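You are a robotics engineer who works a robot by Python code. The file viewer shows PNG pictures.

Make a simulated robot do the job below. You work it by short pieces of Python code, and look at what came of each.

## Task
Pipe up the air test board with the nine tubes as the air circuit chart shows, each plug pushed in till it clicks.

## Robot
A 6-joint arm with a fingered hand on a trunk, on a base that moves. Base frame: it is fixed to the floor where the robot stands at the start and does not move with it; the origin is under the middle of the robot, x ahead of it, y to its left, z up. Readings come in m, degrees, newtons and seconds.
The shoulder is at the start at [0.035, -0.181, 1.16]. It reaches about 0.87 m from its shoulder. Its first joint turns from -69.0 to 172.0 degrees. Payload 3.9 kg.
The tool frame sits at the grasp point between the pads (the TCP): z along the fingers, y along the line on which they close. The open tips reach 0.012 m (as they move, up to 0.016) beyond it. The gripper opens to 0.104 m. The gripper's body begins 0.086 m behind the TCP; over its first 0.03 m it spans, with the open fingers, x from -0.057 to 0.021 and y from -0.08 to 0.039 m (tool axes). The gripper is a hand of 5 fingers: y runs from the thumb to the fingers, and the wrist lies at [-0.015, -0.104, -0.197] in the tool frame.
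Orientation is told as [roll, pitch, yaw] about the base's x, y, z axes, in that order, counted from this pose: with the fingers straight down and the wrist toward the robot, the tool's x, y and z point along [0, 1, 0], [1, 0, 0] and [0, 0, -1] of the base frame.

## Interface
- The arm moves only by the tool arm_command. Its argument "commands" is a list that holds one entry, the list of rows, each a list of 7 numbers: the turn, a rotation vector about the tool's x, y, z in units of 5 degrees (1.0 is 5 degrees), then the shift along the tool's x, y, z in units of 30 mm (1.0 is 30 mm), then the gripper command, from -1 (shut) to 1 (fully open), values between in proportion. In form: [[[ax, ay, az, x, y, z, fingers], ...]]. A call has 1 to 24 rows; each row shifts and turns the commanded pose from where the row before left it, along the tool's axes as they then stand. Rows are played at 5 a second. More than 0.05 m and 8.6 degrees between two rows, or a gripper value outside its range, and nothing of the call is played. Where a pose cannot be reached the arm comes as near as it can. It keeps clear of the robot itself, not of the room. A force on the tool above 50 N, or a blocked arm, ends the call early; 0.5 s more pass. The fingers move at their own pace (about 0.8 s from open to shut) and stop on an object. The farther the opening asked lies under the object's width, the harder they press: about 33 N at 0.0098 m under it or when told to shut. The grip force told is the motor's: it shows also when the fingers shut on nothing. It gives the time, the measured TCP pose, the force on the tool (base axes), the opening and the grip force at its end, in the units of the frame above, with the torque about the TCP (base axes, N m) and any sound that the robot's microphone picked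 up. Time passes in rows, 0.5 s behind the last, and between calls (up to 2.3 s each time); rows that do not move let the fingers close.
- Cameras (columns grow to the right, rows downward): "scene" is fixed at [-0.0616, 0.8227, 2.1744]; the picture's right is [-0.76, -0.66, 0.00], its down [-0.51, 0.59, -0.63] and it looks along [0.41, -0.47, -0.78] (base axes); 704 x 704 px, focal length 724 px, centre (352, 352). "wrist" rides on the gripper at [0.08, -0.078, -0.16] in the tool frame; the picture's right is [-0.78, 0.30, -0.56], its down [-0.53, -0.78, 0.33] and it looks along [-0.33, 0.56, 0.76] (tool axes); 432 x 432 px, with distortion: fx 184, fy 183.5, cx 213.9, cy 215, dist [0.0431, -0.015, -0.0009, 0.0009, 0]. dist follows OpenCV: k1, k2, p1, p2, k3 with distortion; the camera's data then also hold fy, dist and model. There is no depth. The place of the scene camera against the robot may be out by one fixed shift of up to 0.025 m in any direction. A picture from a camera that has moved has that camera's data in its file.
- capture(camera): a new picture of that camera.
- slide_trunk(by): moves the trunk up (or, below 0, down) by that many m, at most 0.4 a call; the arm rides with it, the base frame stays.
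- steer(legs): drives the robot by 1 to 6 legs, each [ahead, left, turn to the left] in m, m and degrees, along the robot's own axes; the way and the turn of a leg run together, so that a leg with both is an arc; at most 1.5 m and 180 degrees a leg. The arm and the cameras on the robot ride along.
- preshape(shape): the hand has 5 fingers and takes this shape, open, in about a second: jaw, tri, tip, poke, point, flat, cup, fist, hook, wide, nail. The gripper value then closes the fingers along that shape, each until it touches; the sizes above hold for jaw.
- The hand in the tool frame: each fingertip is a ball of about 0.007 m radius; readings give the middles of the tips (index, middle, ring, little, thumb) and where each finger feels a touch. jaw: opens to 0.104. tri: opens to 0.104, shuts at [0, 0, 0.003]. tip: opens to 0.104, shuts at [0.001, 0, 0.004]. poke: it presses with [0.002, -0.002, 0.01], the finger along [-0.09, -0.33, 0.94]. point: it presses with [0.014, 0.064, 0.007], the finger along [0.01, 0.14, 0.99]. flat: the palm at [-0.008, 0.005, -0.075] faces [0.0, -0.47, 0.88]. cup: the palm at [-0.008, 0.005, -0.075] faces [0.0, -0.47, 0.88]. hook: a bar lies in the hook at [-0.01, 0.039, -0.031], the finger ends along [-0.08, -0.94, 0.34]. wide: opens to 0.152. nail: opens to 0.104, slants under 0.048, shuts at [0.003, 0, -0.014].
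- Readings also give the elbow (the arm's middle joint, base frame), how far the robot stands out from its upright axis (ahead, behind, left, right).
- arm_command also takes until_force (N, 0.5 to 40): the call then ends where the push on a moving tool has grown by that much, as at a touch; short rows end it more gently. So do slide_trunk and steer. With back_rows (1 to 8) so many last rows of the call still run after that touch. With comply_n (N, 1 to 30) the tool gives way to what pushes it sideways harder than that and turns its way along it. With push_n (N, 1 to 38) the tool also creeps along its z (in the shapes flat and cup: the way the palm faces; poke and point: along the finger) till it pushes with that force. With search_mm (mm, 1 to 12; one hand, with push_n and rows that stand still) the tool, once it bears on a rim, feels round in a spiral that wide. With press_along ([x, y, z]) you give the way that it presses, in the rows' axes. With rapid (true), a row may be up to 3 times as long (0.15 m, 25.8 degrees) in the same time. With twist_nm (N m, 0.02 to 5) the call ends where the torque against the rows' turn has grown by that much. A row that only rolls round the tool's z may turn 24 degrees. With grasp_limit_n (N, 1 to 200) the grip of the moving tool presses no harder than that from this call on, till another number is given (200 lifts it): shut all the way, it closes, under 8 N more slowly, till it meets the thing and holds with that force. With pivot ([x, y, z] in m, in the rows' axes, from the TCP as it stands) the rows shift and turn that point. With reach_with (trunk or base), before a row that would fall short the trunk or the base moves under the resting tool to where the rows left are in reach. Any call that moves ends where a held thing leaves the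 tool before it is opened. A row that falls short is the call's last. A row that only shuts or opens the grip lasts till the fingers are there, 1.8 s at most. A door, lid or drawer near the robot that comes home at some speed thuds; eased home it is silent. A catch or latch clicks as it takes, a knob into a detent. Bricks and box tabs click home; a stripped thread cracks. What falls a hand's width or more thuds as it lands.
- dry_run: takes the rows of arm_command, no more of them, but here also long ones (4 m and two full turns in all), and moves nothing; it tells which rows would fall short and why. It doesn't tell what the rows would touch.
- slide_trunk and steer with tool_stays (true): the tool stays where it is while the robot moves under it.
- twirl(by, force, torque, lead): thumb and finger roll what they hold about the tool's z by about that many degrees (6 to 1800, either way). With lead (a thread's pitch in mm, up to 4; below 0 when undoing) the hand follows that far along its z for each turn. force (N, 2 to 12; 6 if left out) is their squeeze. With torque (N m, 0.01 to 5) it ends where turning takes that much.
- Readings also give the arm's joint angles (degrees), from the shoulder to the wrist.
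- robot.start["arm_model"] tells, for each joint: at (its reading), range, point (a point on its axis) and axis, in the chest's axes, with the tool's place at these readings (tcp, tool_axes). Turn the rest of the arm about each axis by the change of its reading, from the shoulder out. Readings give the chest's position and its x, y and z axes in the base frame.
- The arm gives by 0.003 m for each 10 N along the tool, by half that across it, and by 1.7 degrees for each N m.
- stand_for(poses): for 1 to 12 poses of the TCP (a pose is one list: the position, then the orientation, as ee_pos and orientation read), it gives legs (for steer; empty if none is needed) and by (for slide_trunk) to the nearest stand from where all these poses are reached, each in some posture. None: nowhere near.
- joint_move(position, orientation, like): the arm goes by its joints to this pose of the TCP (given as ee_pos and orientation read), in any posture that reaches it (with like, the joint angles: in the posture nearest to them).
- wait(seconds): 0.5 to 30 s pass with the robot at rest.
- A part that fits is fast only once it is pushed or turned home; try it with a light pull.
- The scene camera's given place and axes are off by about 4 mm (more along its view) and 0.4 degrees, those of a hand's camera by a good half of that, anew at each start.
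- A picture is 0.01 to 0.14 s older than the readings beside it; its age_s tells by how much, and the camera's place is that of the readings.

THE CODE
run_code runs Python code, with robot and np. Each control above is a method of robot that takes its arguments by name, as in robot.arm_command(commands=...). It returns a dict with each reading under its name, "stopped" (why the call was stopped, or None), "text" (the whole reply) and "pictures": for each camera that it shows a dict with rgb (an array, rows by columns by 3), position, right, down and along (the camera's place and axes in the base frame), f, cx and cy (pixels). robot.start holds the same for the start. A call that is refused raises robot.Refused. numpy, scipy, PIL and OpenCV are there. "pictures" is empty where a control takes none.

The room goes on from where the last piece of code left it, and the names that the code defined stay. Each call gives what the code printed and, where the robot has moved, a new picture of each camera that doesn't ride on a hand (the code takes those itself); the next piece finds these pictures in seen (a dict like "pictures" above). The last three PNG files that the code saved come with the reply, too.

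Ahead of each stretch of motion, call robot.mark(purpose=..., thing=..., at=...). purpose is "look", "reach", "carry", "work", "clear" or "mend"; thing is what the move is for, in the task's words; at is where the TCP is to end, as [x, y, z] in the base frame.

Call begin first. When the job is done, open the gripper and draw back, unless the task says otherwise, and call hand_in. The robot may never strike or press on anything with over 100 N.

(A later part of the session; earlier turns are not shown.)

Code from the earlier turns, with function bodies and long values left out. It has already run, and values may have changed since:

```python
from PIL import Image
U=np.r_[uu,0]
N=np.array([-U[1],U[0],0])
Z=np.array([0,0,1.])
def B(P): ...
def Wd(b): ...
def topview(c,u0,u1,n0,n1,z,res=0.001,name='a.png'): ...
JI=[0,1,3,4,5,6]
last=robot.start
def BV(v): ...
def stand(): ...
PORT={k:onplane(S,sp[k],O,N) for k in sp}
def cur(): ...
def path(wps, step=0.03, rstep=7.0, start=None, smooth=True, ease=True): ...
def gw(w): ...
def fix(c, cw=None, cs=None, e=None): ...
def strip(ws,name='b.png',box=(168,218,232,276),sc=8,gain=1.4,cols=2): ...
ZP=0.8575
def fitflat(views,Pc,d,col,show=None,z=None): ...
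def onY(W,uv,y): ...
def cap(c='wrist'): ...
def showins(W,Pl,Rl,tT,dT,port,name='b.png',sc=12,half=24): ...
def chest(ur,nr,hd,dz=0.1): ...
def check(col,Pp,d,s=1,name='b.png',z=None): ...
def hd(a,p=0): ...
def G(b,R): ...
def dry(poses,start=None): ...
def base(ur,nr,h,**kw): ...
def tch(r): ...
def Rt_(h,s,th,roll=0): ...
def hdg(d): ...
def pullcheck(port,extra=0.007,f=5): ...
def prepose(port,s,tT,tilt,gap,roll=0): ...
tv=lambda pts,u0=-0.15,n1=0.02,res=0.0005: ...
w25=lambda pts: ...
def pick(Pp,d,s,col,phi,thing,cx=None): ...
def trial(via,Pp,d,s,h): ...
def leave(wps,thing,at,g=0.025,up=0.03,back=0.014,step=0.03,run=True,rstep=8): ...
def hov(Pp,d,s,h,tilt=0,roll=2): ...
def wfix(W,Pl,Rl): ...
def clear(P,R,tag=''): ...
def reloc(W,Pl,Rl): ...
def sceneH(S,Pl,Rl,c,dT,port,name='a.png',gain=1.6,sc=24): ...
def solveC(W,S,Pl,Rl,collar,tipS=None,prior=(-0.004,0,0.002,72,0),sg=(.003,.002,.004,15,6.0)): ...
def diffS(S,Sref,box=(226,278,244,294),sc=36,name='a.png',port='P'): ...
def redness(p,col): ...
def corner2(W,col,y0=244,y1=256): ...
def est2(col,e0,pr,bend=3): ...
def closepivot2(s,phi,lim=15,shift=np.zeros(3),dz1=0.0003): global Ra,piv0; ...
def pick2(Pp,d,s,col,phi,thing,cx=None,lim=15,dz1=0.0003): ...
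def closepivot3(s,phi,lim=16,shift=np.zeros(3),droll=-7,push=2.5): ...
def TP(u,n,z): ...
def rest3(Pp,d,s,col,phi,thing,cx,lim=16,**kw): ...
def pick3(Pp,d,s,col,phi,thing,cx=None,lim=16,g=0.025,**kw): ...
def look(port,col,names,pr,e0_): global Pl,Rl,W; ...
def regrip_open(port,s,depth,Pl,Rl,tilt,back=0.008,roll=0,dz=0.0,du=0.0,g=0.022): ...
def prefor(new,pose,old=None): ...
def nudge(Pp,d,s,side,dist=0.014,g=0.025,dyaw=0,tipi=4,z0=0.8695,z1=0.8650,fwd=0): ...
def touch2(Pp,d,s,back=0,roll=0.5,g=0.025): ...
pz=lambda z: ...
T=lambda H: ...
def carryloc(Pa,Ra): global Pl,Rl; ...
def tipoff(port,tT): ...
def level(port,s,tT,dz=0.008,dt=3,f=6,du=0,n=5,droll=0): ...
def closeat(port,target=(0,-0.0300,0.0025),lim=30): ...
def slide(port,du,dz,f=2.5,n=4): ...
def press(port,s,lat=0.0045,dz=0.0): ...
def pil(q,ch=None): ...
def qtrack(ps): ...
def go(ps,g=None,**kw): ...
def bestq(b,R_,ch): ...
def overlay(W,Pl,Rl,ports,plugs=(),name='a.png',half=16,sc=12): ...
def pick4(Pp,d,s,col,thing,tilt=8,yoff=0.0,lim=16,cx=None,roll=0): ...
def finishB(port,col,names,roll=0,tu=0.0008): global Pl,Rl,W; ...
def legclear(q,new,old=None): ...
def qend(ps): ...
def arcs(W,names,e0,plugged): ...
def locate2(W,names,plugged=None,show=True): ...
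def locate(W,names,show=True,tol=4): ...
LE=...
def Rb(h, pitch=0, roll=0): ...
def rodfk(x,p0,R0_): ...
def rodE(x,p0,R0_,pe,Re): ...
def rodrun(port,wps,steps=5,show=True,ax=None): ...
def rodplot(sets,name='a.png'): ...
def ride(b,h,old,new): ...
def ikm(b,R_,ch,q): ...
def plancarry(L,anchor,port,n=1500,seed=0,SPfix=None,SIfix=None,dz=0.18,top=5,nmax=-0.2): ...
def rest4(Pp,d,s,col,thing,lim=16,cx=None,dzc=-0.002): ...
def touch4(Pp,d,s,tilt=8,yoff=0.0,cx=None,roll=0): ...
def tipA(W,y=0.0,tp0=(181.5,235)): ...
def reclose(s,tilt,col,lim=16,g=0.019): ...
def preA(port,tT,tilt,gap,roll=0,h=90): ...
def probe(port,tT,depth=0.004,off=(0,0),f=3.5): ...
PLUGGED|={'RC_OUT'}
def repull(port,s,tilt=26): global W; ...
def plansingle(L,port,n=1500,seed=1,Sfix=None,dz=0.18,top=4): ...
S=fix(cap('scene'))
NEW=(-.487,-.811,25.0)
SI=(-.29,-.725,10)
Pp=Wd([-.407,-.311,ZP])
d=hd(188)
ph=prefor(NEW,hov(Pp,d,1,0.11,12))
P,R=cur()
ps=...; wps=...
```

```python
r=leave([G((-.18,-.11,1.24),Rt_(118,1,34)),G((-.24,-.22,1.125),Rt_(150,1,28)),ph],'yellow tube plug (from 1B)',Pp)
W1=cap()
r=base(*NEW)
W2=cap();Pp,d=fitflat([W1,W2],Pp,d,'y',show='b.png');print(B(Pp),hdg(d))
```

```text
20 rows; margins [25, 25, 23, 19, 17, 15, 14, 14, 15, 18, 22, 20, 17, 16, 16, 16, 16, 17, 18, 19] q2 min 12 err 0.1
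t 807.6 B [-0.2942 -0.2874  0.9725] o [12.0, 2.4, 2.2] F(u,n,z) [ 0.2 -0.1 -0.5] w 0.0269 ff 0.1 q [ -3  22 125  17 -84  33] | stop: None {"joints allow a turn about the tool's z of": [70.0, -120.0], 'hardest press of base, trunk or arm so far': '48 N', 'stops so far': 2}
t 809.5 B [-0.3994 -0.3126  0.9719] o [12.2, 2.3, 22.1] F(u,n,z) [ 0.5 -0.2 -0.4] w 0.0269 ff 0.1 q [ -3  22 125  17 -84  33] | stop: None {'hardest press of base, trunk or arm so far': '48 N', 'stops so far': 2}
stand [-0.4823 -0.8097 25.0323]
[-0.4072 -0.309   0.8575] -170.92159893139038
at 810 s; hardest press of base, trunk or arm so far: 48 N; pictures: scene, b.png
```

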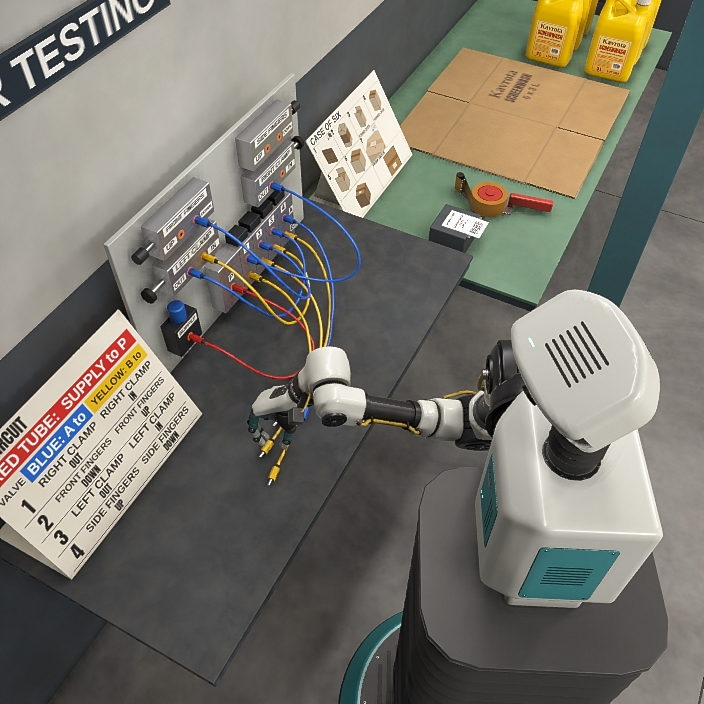

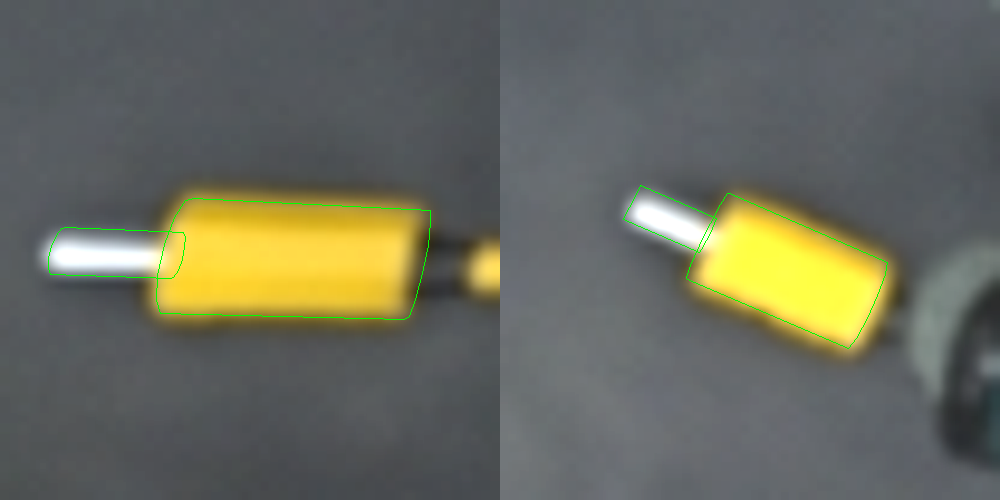

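```python
Pp,d=fitflat([W2],Pp,d,'y');print(B(Pp),hdg(d))
robot.mark(purpose='reach',thing='yellow tube plug (from 1B)',at=(Pp+0.005*Z).tolist())
r=go(path([hov(Pp,d,1,0.016,6,0)],step=0.025,rstep=6),gw(0.025))
W,Pp,d=check('y',Pp,d,1);print(B(Pp),hdg(d))
```

```text
[-0.4059 -0.3092  0.8575] -171.54392331359247
t 811.0 B [-0.4061 -0.3099  0.8784] o [5.7, 0.3, 22.0] F(u,n,z) [-0.3  0.6 -0.1] w 0.0269 ff 0.0 q [ -5   9 111   2 -69  22] | stop: None {"joints allow a turn about the tool's z of": [20.0, -130.0], 'hardest press of base, trunk or arm so far': '48 N', 'stops so far': 2}
   plug vs pinch: fwd -0.0007 y 0.0006 up -0.0169 yaw -0.6
[-0.4068 -0.3084  0.8575] -171.0602392102571
at 811 s; hardest press of base, trunk or arm so far: 48 N; pictures: scene, b.png
```

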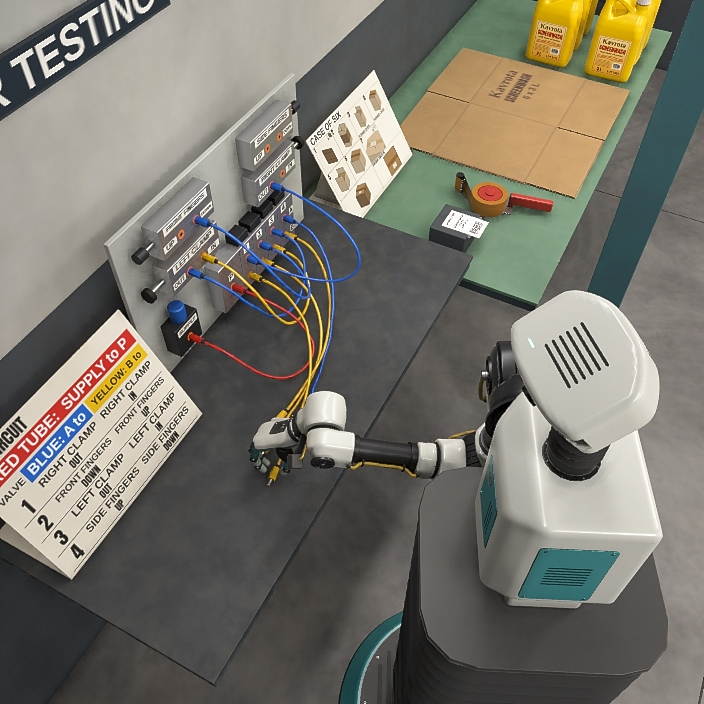

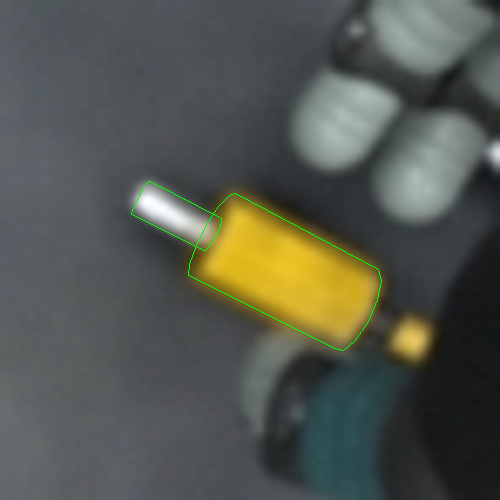

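```python
touch4(Pp,d,1,tilt=5.5)
ws=rest4(Pp,d,1,'y','yellow tube plug (from 1B)',cx=-0.0005)
tp,an=tipA(ws[-1],-0.003)
```

```text
touch z 0.8630 w 26.9 ff 0.2 F [-0.4  0.5  1.5] stopped in row 4: the force on the tool changed by 
   tips [[9.8, 19.7, 4.3], [-7.5, 19.5, 4.8], [0.0, -21.3, 3.5]] touch [None, [-5.4, -2.5, 6.7], None]
   in hand c [-0.  -2.9  5.5] theta 5.6 yaw 1.2 world pitch -0.0
close z 0.8618 w 11.5 ff 5.0 F [-0.1  0.7  4.5]  
   tips [[7.6, 11.6, 4.4], [-8.2, 12.5, 3.0], [0.3, -13.9, 3.2]] touch [[0.1, -5.7, 0.4], [-4.1, -3.6, 4.9], [-0.6, 5.9, 0.0]]
firm z 0.8673 w 11.3 ff 16.2 F [ 0.1  0.8 -0.9]  
   tips [[8.0, 11.5, 4.4], [-8.1, 12.2, 2.7], [-0.2, -12.5, 2.5]] touch [[0.3, -3.9, -0.7], [-0.2, -4.4, -0.5], [0.4, 3.8, 0.4]]
   stem [180.7  235.17] 26.2 [27.4 -3.   5. ]
at 815 s; hardest press of base, trunk or arm so far: 48 N; pictures: scene, a.png, b.png
```

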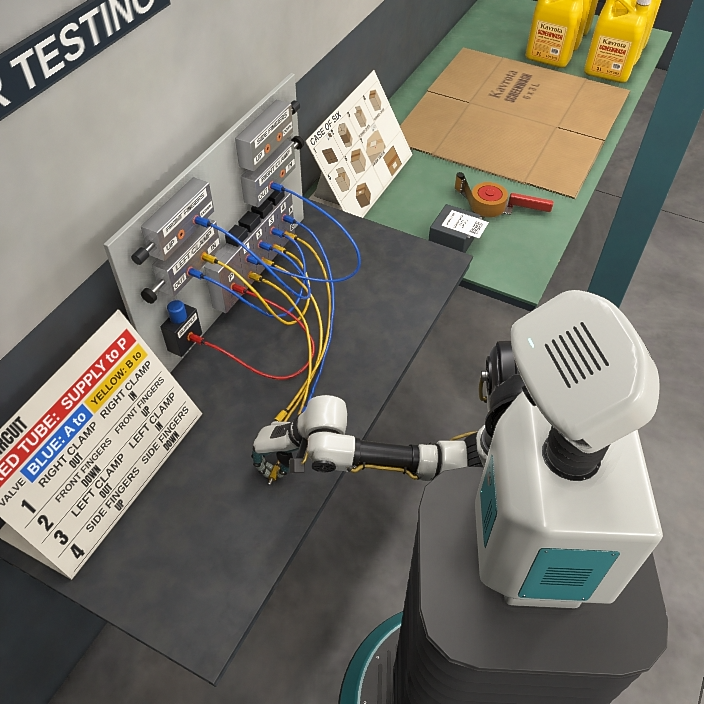

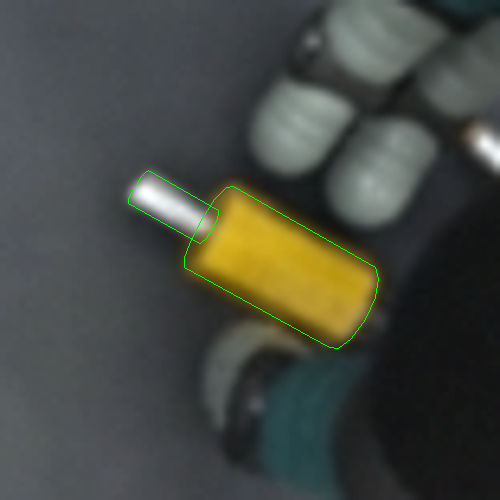

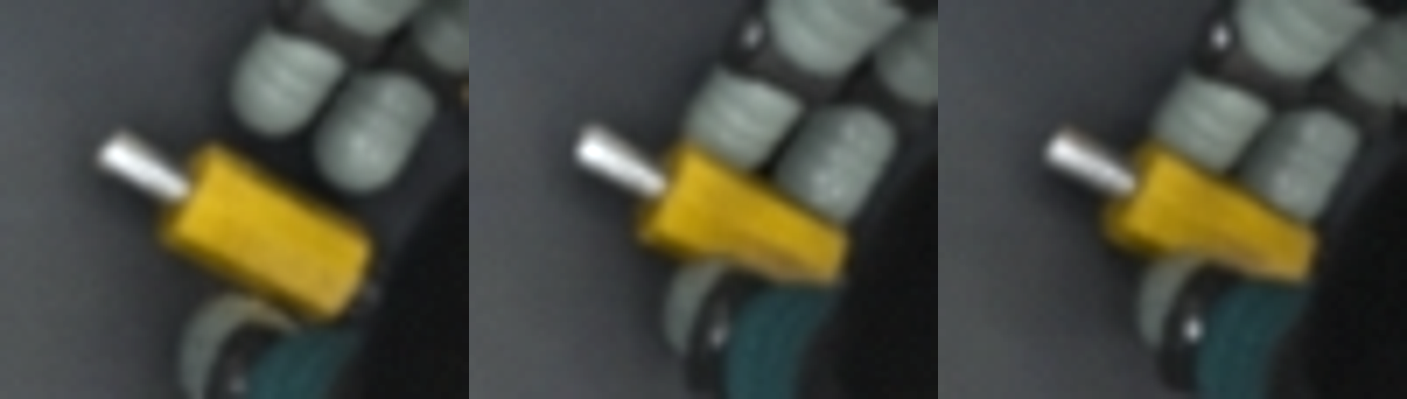

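```python
tT=onY(ws[-1],(179.8,235.4),-0.003);print(tT)
P,R=cur()
wps=[(P+0.03*Z+0.004*U,R),G((-.36,-.295,.96),Rt_(172,1,12)),G((-.262,-.258,1.04),Rt_(140,1,20))]
ps=path(wps,step=0.02,rstep=5);tr=qtrack(ps);print(len(ps),[t[2] for t in tr],legclear(qend(ps),SI),ride((-.262,-.258,1.04),140,stand(),np.array(SI)))
robot.mark(purpose='carry',thing='yellow tube plug (from 1B) to RIGHT CLAMP IN',at=(PORT['RC_IN']-0.04*N).tolist())
r=go(ps,-1);tch(r);W=cap();tp,an=tipA(W,-0.003);strip([ws[-1],W])
```

```text
[ 0.0277 -0.003   0.0065]
14 [33, 30, 28, 26, 24, 22, 21, 20, 19, 18, 18, 17, 17, 16] [0.373, 0.315, 0.259, 0.206, 0.157] ((np.float64(0.066), np.float64(-0.249), 1.04), np.float64(124.96773357808802))
t 818.9 B [-0.2603 -0.2581  1.0434] o [19.9, 0.2, -26.5] F(u,n,z) [-1.   0.7 -0.2] w 0.0112 ff 15.2 q [-14  59 127  18 -83 104] | stop: None {'touch': [[0.0078, 0.0075, 0.0036], [-0.0074, 0.0076, 0.0029], None, None, [-0.0005, -0.0084, 0.0025]], "joints allow a turn about the tool's z of": [30.0, 0.0], 'hardest press of base, trunk or arm so far': '48 N', 'stops so far': 2}
   tips [[8.0, 11.5, 4.4], [-7.8, 11.6, 3.4], [-0.2, -12.5, 2.5]] touch [[-0.2, -4.0, -0.8], [0.4, -4.0, -0.5], [-0.3, 4.1, 0.0]]
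   stem [181.35 234.66] 29.4 [27.5 -3.   3.2]
at 820 s; hardest press of base, trunk or arm so far: 48 N; pictures: scene, b.png
```

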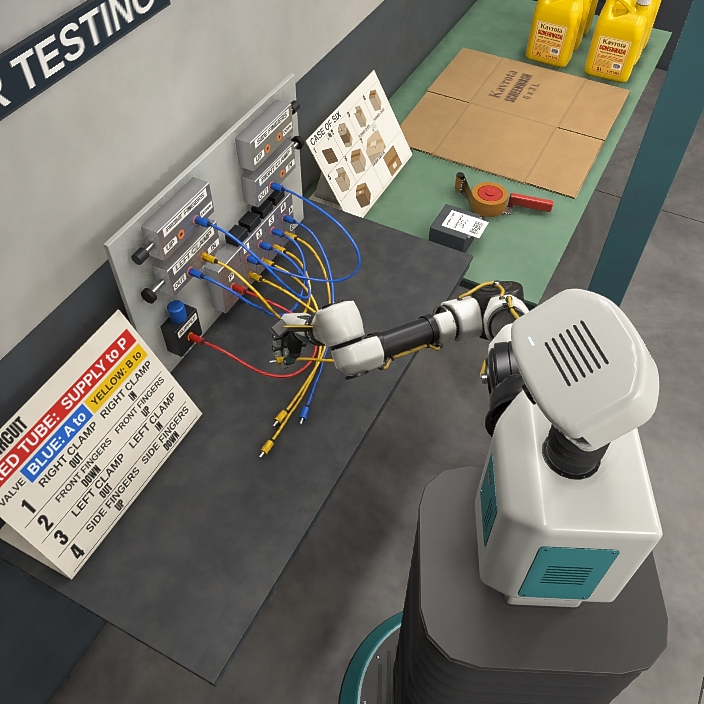

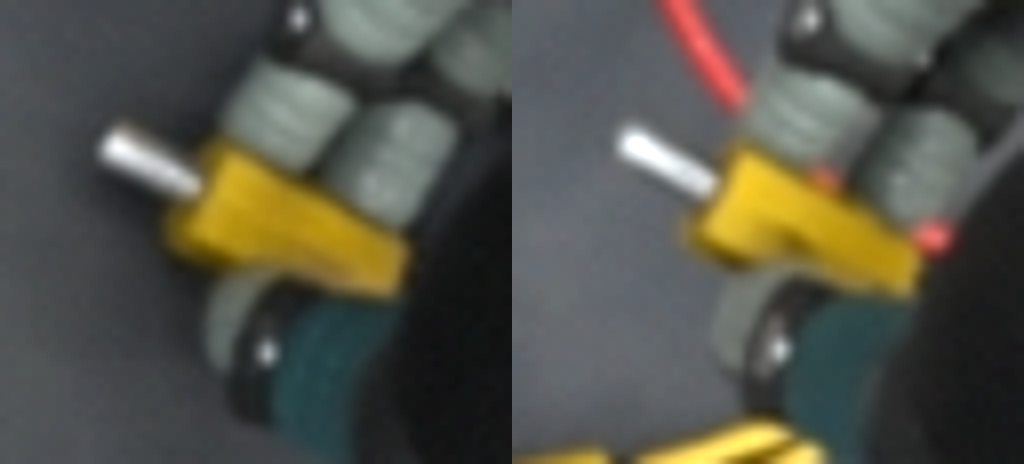

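```python
ch=chest(*SI,0.18);q=np.array(last['joint angles'],float);out=[]
for b,h,t in (((.066,-.249,1.04),125,20),((.11,-.215,1.095),115,22),((.155,-.15,1.13),102,23),((.175,-.085,1.12),92,22),((.175,-.042,1.10),89,21),((.175,-.02,1.115),90,26)):
    m,q=ikm(b,Rt_(h,1,t),ch,q);out.append((round(m),round(pil(q,ch)[0],3),np.round(q[JI]).astype(int).tolist()))
print(out)
assert min(o[1] for o in out)>0.13
r=base(*SI);tch(r);W=cap();tp,an=tipA(W,-0.003);Image.fromarray(W['rgb']).resize((864,864),Image.BICUBIC).save('a.png')
```

```text
[(-99, 0.154, [-22, 72, 128, 20, -75, 117]), (-99, 0.173, [-14, 79, 123, 31, -80, 122]), (-99, 0.26, [-30, 115, 109, 51, -59, 148]), (-99, 0.374, [-48, 137, 90, 74, -45, 154]), (-99, 0.41, [-61, 147, 73, 94, -40, 145]), (-99, 0.41, [-61, 147, 71, 90, -38, 149])]
t 824.7 B [ 0.0694 -0.2534  1.0428] o [19.8, 0.3, -41.4] F(u,n,z) [-0.6 -0.6  0.7] w 0.0106 ff 16.1 q [-14  59 127  18 -83 104] | stop: None {'touch': [[0.0076, 0.0074, 0.0041], [-0.0082, 0.0071, 0.0029], None, None, [0.0001, -0.0083, 0.0037]], 'hardest press of base, trunk or arm so far': '48 N', 'stops so far': 2}
stand [-0.2898 -0.7277 10.2323]
   tips [[8.0, 11.5, 4.4], [-8.1, 12.0, 3.3], [0.0, -13.1, 2.9]] touch [[-0.4, -4.1, -0.3], [-0.1, -4.9, -0.4], [0.1, 4.8, 0.8]]
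   stem [181.26 234.22] 31.2 [28.  -3.   2.5]
at 825 s; hardest press of base, trunk or arm so far: 48 N; pictures: scene, a.png
```

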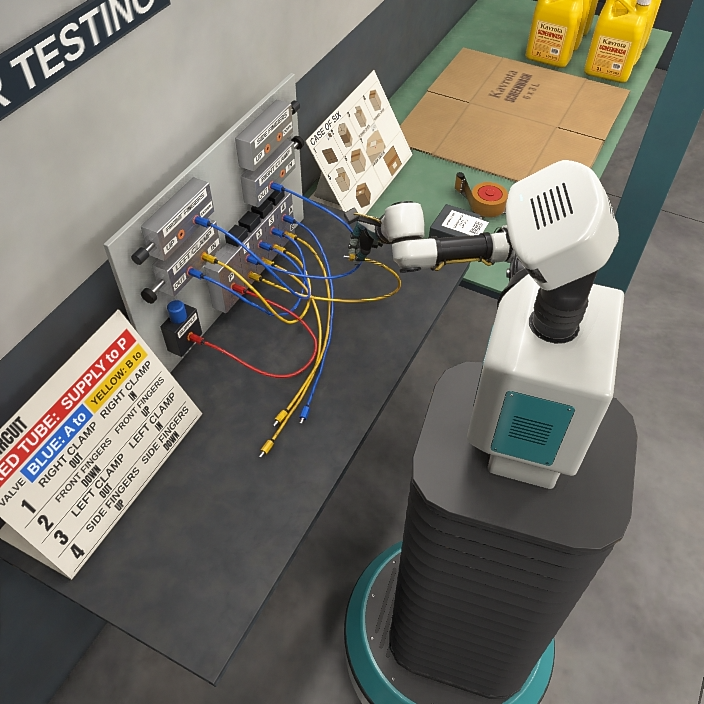

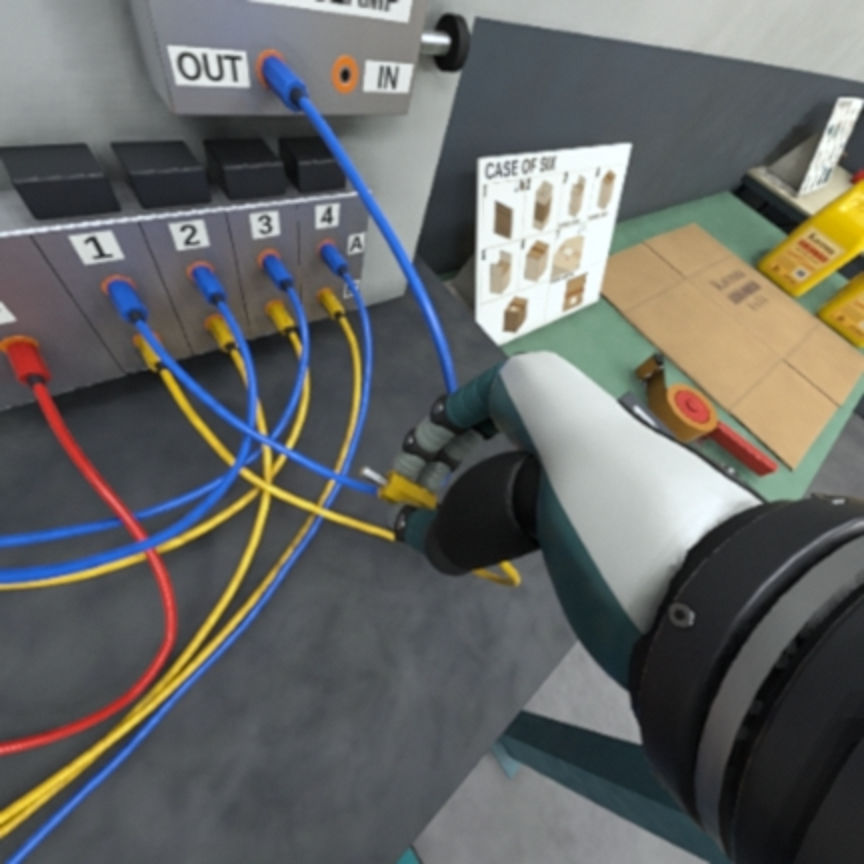

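```python
print(chest(*stand(),0.18)[0],last['chest position']);print(chest(*stand(),0.18)[1].T,last['chest axes'])
tT=onY(W,(180.3,234.8),-0.002);print(tT)
wps=[G((.11,-.215,1.095),Rt_(115,1,22)),G((.158,-.14,1.13),Rt_(101,1,23)),preA('RC_IN',tT,21,0.035,0,91),preA('RC_IN',tT,21,0.012,0,89)]
ps=path(wps,step=0.02,rstep=5);tr=qtrack(ps);print(*tr,sep='\n');print(dry(ps)[:300])
```

```text
[0.1574 0.1268 1.3439] [0.154, 0.1222, 1.3424]
[[ 0.9133  0.4066 -0.0227]
 [-0.4067  0.9135  0.    ]
 [ 0.0207  0.0092  0.9997]] [[0.917, 0.3988, -0.0005], [-0.3988, 0.917, 0.0045], [0.0023, -0.0039, 1.0]]
[ 0.0274 -0.002   0.0069]
([-17, 66, 127, 21, -80, 110], np.float64(0.1), 17, 0.154)
([-16, 69, 126, 23, -81, 113], np.float64(0.1), 16, 0.156)
([-13, 70, 125, 25, -82, 114], np.float64(0.1), 14, 0.161)
([-8, 67, 123, 25, -86, 110], np.float64(0.1), 18, 0.172)
([0, 60, 120, 23, -91, 104], np.float64(0.1), 23, 0.196)
([7, 53, 115, 18, -95, 98], np.float64(0.1), 19, 0.23)
([14, 48, 110, 14, -98, 93], np.float64(0.0), 17, 0.262)
([19, 44, 105, 10, -99, 90], np.float64(0.0), 15, 0.291)
([25, 41, 100, 5, -100, 88], np.float64(0.0), 15, 0.319)
([29, 38, 94, 1, -99, 86], np.float64(0.0), 16, 0.346)
([34, 35, 87, -4, -97, 84], np.float64(0.0), 17, 0.368)
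([38, 32, 80, -8, -95, 84], np.float64(0.0), 20, 0.385)
([42, 30, 72, -12, -92, 84], np.float64(0.0), 23, 0.397)
([47, 27, 63, -15, -88, 86], np.float64(0.0), 26, 0.405)
([52, 26, 54, -19, -85, 87], np.float64(0.0), 28, 0.411)
([55, 25, 49, -21, -83, 88], np.float64(0.0), 24, 0.413)
every row is in reach
fingertips at the last pose, as now bent (base frame): [[0.969, -0.159, 1.105], [0.955, -0.163, 1.1], [0.911, -0.156, 1.158], [0.899, -0.158, 1.158], [0.956, -0.138, 1.104]]
at 828 s; hardest press of base, trunk or arm so far: 48 N; pictures: scene
```

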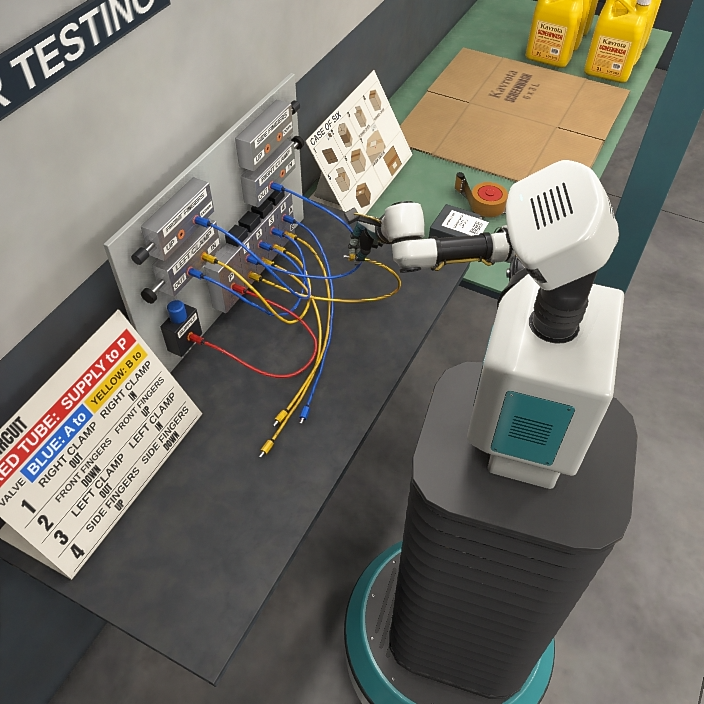

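```python
r=go(ps,-1);tch(r);W=cap();tp,an=tipA(W,-0.002)
Pl,Rl=locate(W,['SF_UP','SF_DOWN','RC_IN'],tol=8);print(tipoff('RC_IN',tT))
dT=(tT-np.array([0,-.0005,.004]))/np.linalg.norm(tT-np.array([0,-.0005,.004]))
showins(W,Pl,Rl,tT,dT,'RC_IN');overlay(W,Pl,Rl,['SF_UP','SF_DOWN','RC_OUT','RC_IN'],['RC_OUT'],half=20,sc=8)
```

```text
t 835.5 B [ 0.173  -0.0392  1.1065] o [20.9, -0.2, -77.4] F(u,n,z) [-1.4  0.1 -0.8] w 0.0105 ff 16.1 q [ 55  24  50 -21 -84  89] | stop: None {'touch': [[0.0083, 0.0073, 0.0031], [-0.0076, 0.0075, 0.0028], None, None, [0.0005, -0.0078, 0.0035]], "joints allow a turn about the tool's z of": [20.0, -130.0], 'hardest press of base, trunk or arm so far': '48 N', 'stops so far': 2}
   tips [[8.0, 11.5, 4.4], [-8.1, 12.0, 3.3], [0.0, -13.4, 1.9]] touch [[0.3, -4.2, -1.3], [0.5, -4.5, -0.5], [0.5, 5.6, 1.6]]
   stem [181.85 234.02] 30.6 [27.3 -2.   3.5]
SF_UP ([2.59, 2.88], np.float64(1.12)); SF_DOWN ([2.89, 1.0], np.float64(1.14)); RC_IN None; 
loc-read [ 0.0026  0.0028 -0.0015] rms px 0.2
[-0.8 -8.2 -0.8]
at 836 s; hardest press of base, trunk or arm so far: 48 N; pictures: scene, b.png, a.png
```

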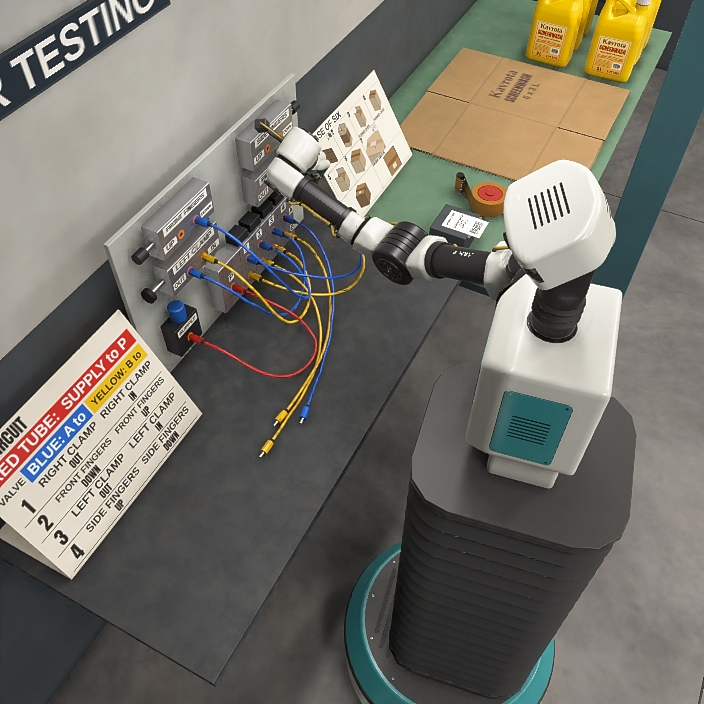

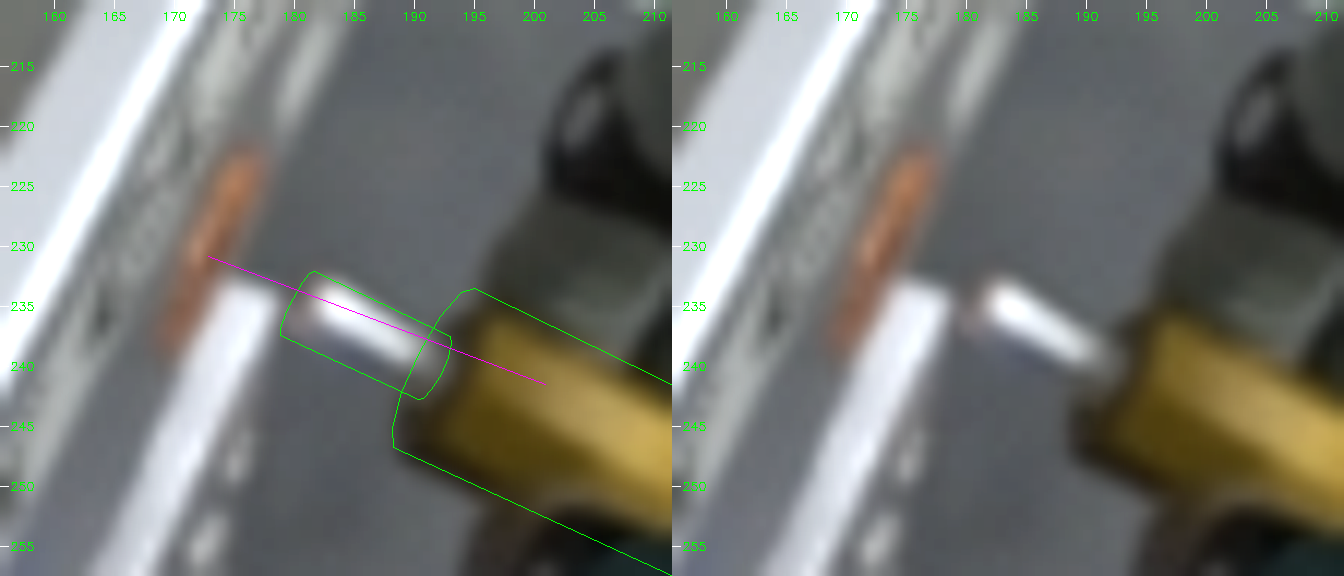

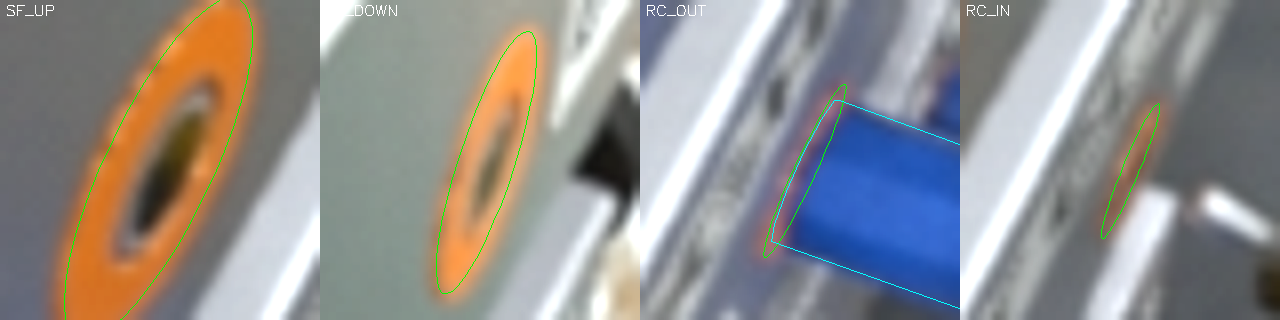

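```python
tT=onY(W,(180.6,234.5),-0.0016);print(tT,tipoff('RC_IN',tT))
robot.mark(purpose='work',thing='yellow tube plug into RIGHT CLAMP IN',at=(PORT['RC_IN']-0.022*N).tolist())
r=probe('RC_IN',tT,0.004,(0,0.0))
W=cap();Pl,Rl=locate(W,['SF_UP','SF_DOWN'],tol=8);print(tipoff('RC_IN',tT))
dT=(tT-np.array([0,-.0005,.004]))/np.linalg.norm(tT-np.array([0,-.0005,.004]))
showins(W,Pl,Rl,tT,dT,'RC_IN')
```

```text
[ 0.0273 -0.0016  0.0068] [-0.4 -8.4 -0.7]
probe z 1.1079 w 10.5 ff 15.9 F [-1.4 -1.7 -0.9]  
   tips [[8.0, 11.5, 4.4], [-8.1, 12.0, 3.3], [-0.5, -12.8, 1.5]] touch [[-0.3, -4.1, -1.1], [-1.6, -4.5, 0.3], [-0.7, 4.8, 2.0]]
   tip-port [2.6 3.8 0.6]
   tcp-port [  1.  -26.9  -1.2] M_port [ 0.    0.01 -0.05] o [20.7, -0.3, -77.4] t 836.8 heard None
SF_UP ([2.13, 5.98], np.float64(1.15)); SF_DOWN ([2.71, 2.5], np.float64(1.27)); 
loc-read [ 0.0012  0.0012 -0.0021] rms px 0.17
[ 1.2  2.3 -0.1]
at 837 s; hardest press of base, trunk or arm so far: 48 N; pictures: scene, b.png
```

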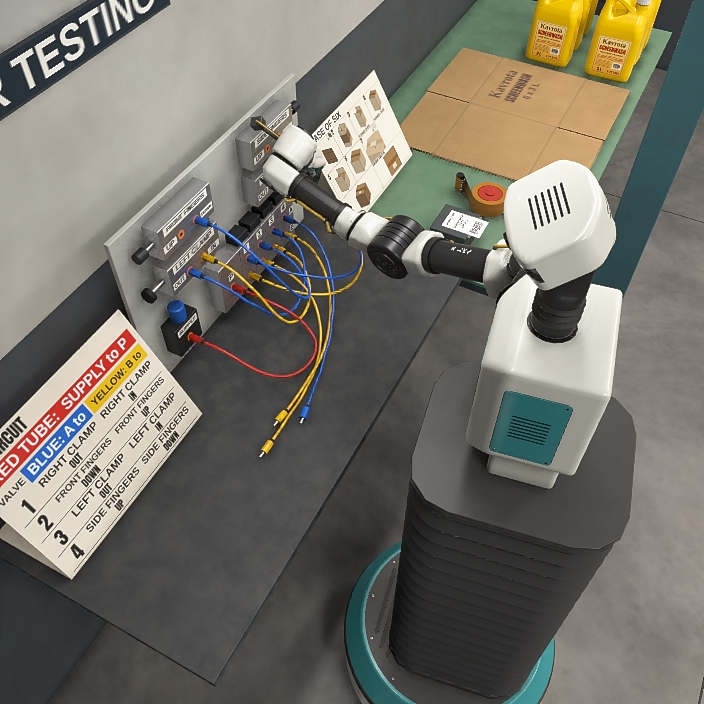

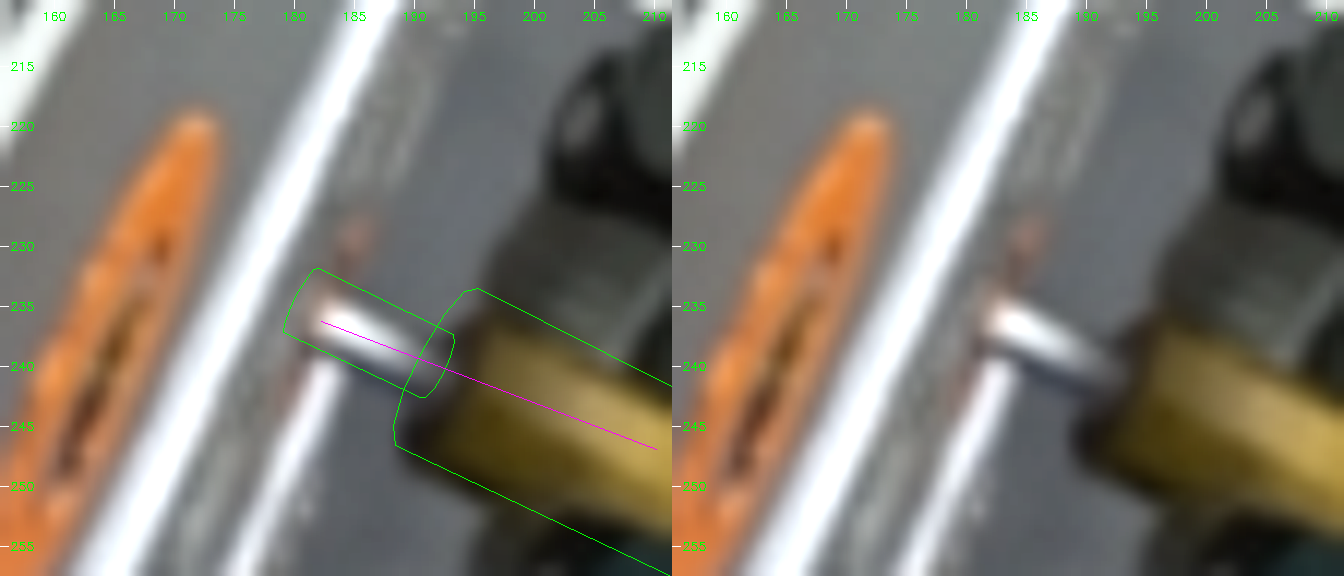

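```python
r=level('RC_IN',1,None,0.008,3,7,n=8,du=-0.001);print(tipoff('RC_IN',tT));W1=cap()
r=level('RC_IN',1,None,0.0015,2,9,n=6);print(tipoff('RC_IN',tT))
W=cap();Pl,Rl=locate(W,['SF_UP','SF_DOWN'],tol=8);print(tipoff('RC_IN',tT),BV(Pl-PORT['RC_IN'])*1000)
strip([W1,W])
```

```text
level z 1.1154 w 8.9 ff 16.2 F [ 1.  -4.8 -1.1]  
   tips [[8.3, 9.9, 2.9], [-8.1, 12.0, 3.3], [-1.1, -11.9, 2.2]] touch [[-0.9, -3.2, 2.9], [0.4, -4.7, -0.3], [0.2, 4.3, -0.1]]
   tcp-port [  0.2 -25.6   6.3] M_port [0.07 0.02 0.02] o [23.6, -0.1, -77.7] t 838.6 heard None
[0.5 3.4 8.9]
level z 1.1175 w 8.9 ff 16.6 F [-1.5 -6.8 -0.4]  
   tips [[8.5, 8.9, 3.6], [-8.1, 12.0, 3.3], [-1.1, -11.9, 2.2]] touch [[-1.8, -4.1, 2.7], [-0.5, -4.5, -0.2], [-0.3, 4.8, 0.4]]
   tcp-port [  1.3 -21.    8.4] M_port [ 0.02  0.04 -0.  ] o [26.2, 0.0, -77.4] t 840.4 heard None
[ 1.5  7.7 12.2]
SF_UP ([1.07, 3.35], np.float64(1.15)); SF_DOWN ([1.52, 0.88], np.float64(1.13)); 
loc-read [ 0.0005  0.0017 -0.0011] rms px 0.18
[ 0.8  8.2 13.2] [  1.88   -19.3306   7.2899]
at 840 s; hardest press of base, trunk or arm so far: 48 N; pictures: scene, b.png
```

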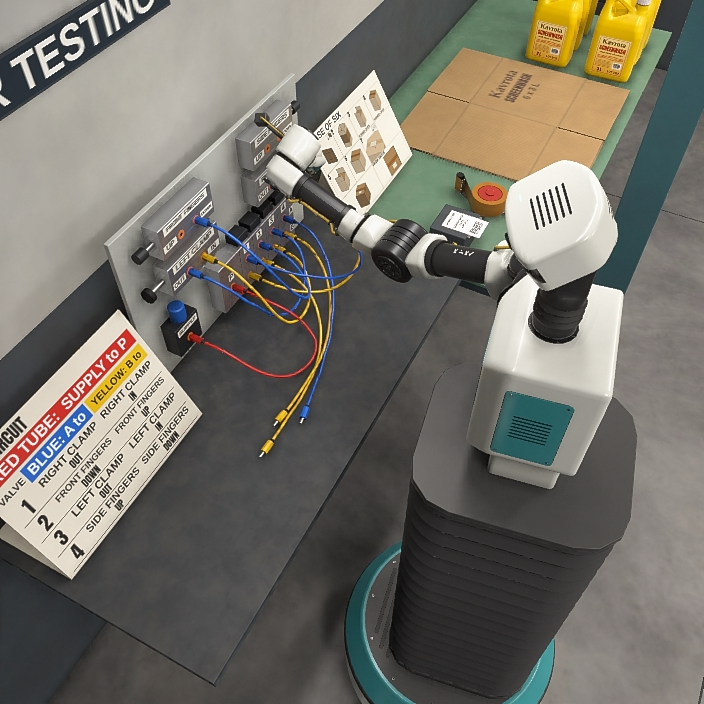

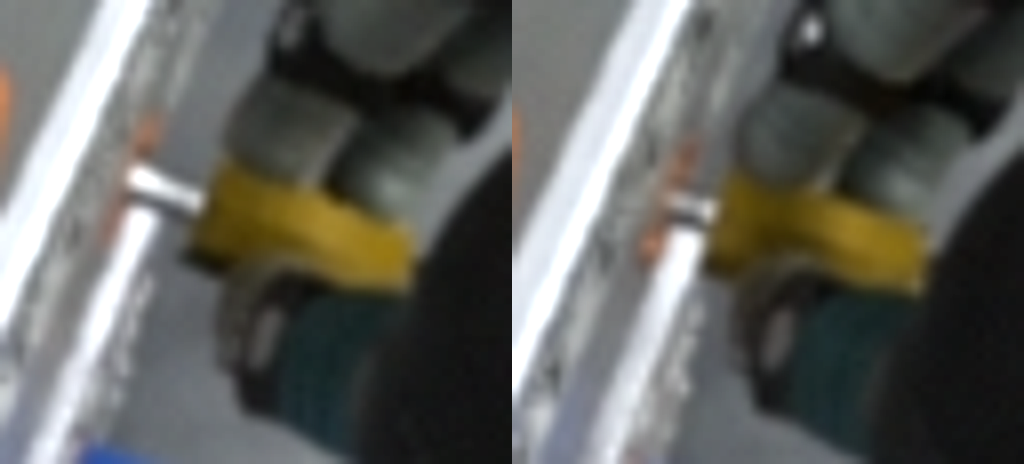

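```python
r=regrip_open('RC_IN',1,0.007,Pl,Rl,26,back=0.0062)
W=cap();Pl,Rl=locate(W,['SF_UP','SF_DOWN'],tol=8);print(BV(Pl-PORT['RC_IN'])*1000)
tT_=Rl.T@(PORT['RC_IN']+0.007*N-Pl);showins(W,Pl,Rl,tT_,Rl.T@N,'RC_IN',half=28,sc=10)
```

```text
regrip z 1.1130 w 24.2 ff 0.0 F [0.3 0.3 0.2]  
   tips [[8.9, 18.5, 4.8], [-8.5, 17.8, 4.3], [-0.1, -19.3, 2.8]] touch [None, None, None]
   tcp-port [ -4.2 -32.2   3.9] M_port [-0.01  0.05 -0.01] o [25.7, 0.0, -76.4] t 842.2 heard None
SF_UP ([2.19, 4.83], np.float64(1.13)); SF_DOWN ([2.39, 2.69], np.float64(1.1)); 
loc-read [ 0.0033  0.0026 -0.0005] rms px 0.18
[ -0.8897 -29.6747   3.4015]
at 842 s; hardest press of base, trunk or arm so far: 48 N; pictures: scene, b.png
```

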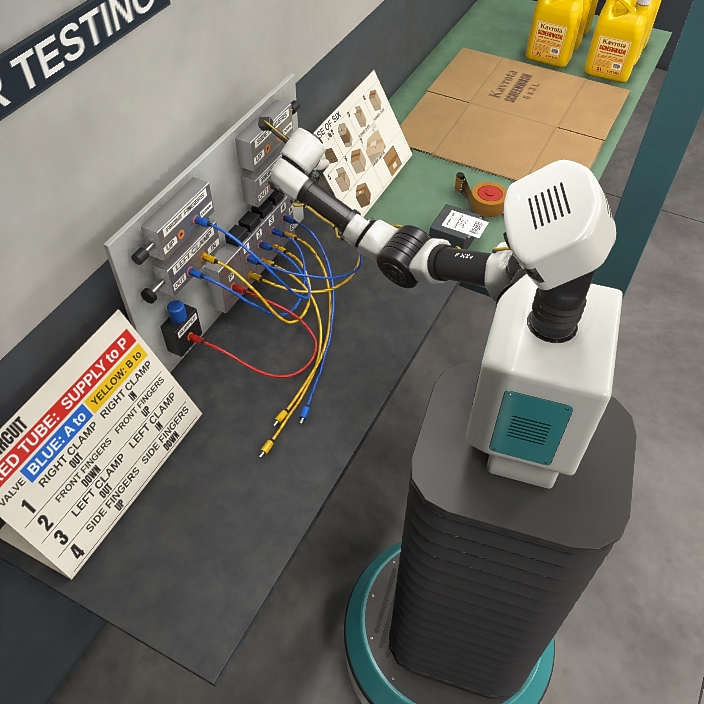

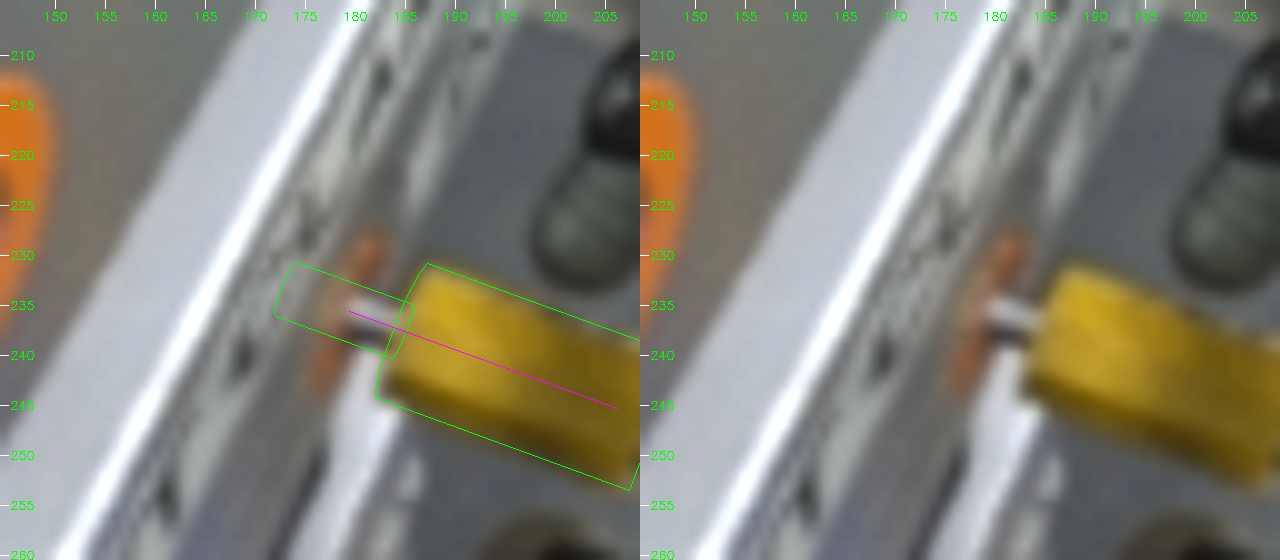

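```python
r=closeat('RC_IN',(0,-0.0288,0.0025))
W1=cap()
r=press('RC_IN',1,dz=-0.001)
W2=cap();strip([W1,W2],box=(168,218,232,276))
```

```text
close z 1.1122 w 8.2 ff 29.8 F [ 0.8 -2.1  1.2]  
   tips [[8.3, 12.0, 4.1], [-5.2, 10.9, 4.4], [0.3, -11.8, 2.1]] touch [[-0.4, -3.9, 1.3], [0.1, -4.2, -1.4], [-0.3, 3.8, 0.7]]
   tcp-port [ -1.3 -30.2   3.1] M_port [0.02 0.01 0.02] o [25.7, 0.0, -76.4] t 843.9 heard None
home z 1.1147 w 3.4 ff 29.6 F [  4.3 -14.8   3.2]  snap
   tips [[13.1, 12.1, 4.8], [-11.2, 8.8, 3.5], [0.0, -9.4, 1.8]] touch [[-2.5, -3.3, 1.7], [2.9, -0.2, 1.6], [-0.3, 3.3, 2.6]]
   tcp-port [ -2.9 -25.    5.6] M_port [-0.01 -0.03 -0.02] o [25.5, -0.3, -76.9] t 846.0 heard snap
at 846 s; hardest press of base, trunk or arm so far: 48 N; pictures: scene, b.png
```

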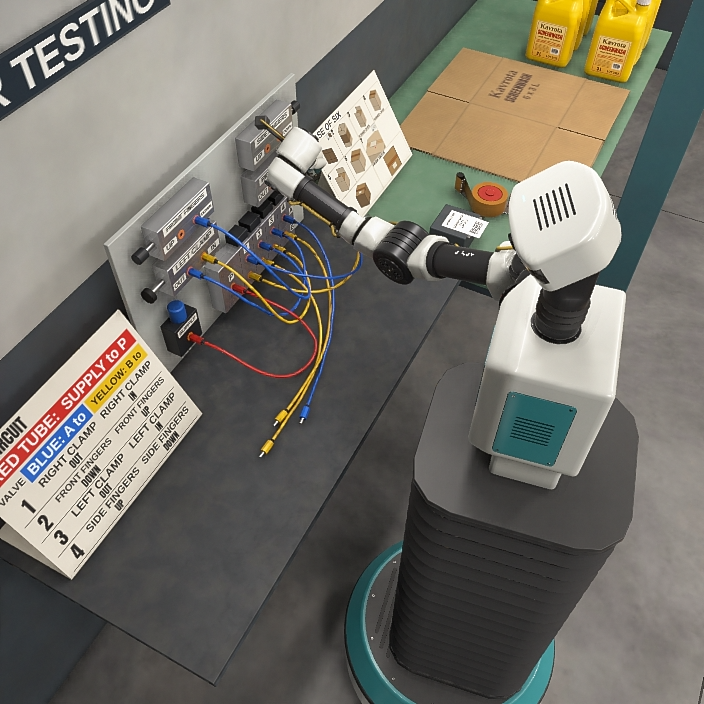

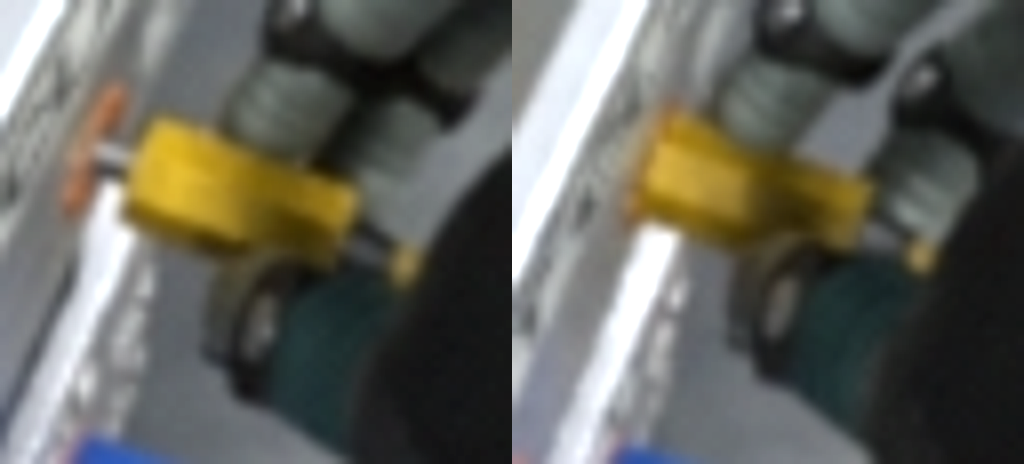

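```python
r=pullcheck('RC_IN',extra=0.005)
W3=cap();strip([W2,W3],box=(168,218,232,276))
PLUGGED.add('RC_IN');LE.pop('y4',None)
S=fix(cap('scene'));topview(S,-0.42,-0.02,-0.38,-0.12,ZP,res=0.0004)
```

```text
pull z 1.1142 w 1.5 ff 29.8 F [1.2 2.1 2.8]  
   tips [[7.4, 13.1, 5.5], [-9.3, 7.0, 5.4], [2.4, -10.0, 3.0]] touch [[-0.2, -4.7, 1.6], [2.2, -1.1, 0.0], [0.0, 4.9, 1.4]]
   tcp-port [ -3.4 -28.3   5.1] M_port [-0.01  0.01  0.09] o [26.1, 0.0, -76.3] t 847.4 heard None
at 848 s; hardest press of base, trunk or arm so far: 48 N; pictures: scene, b.png, a.png
```

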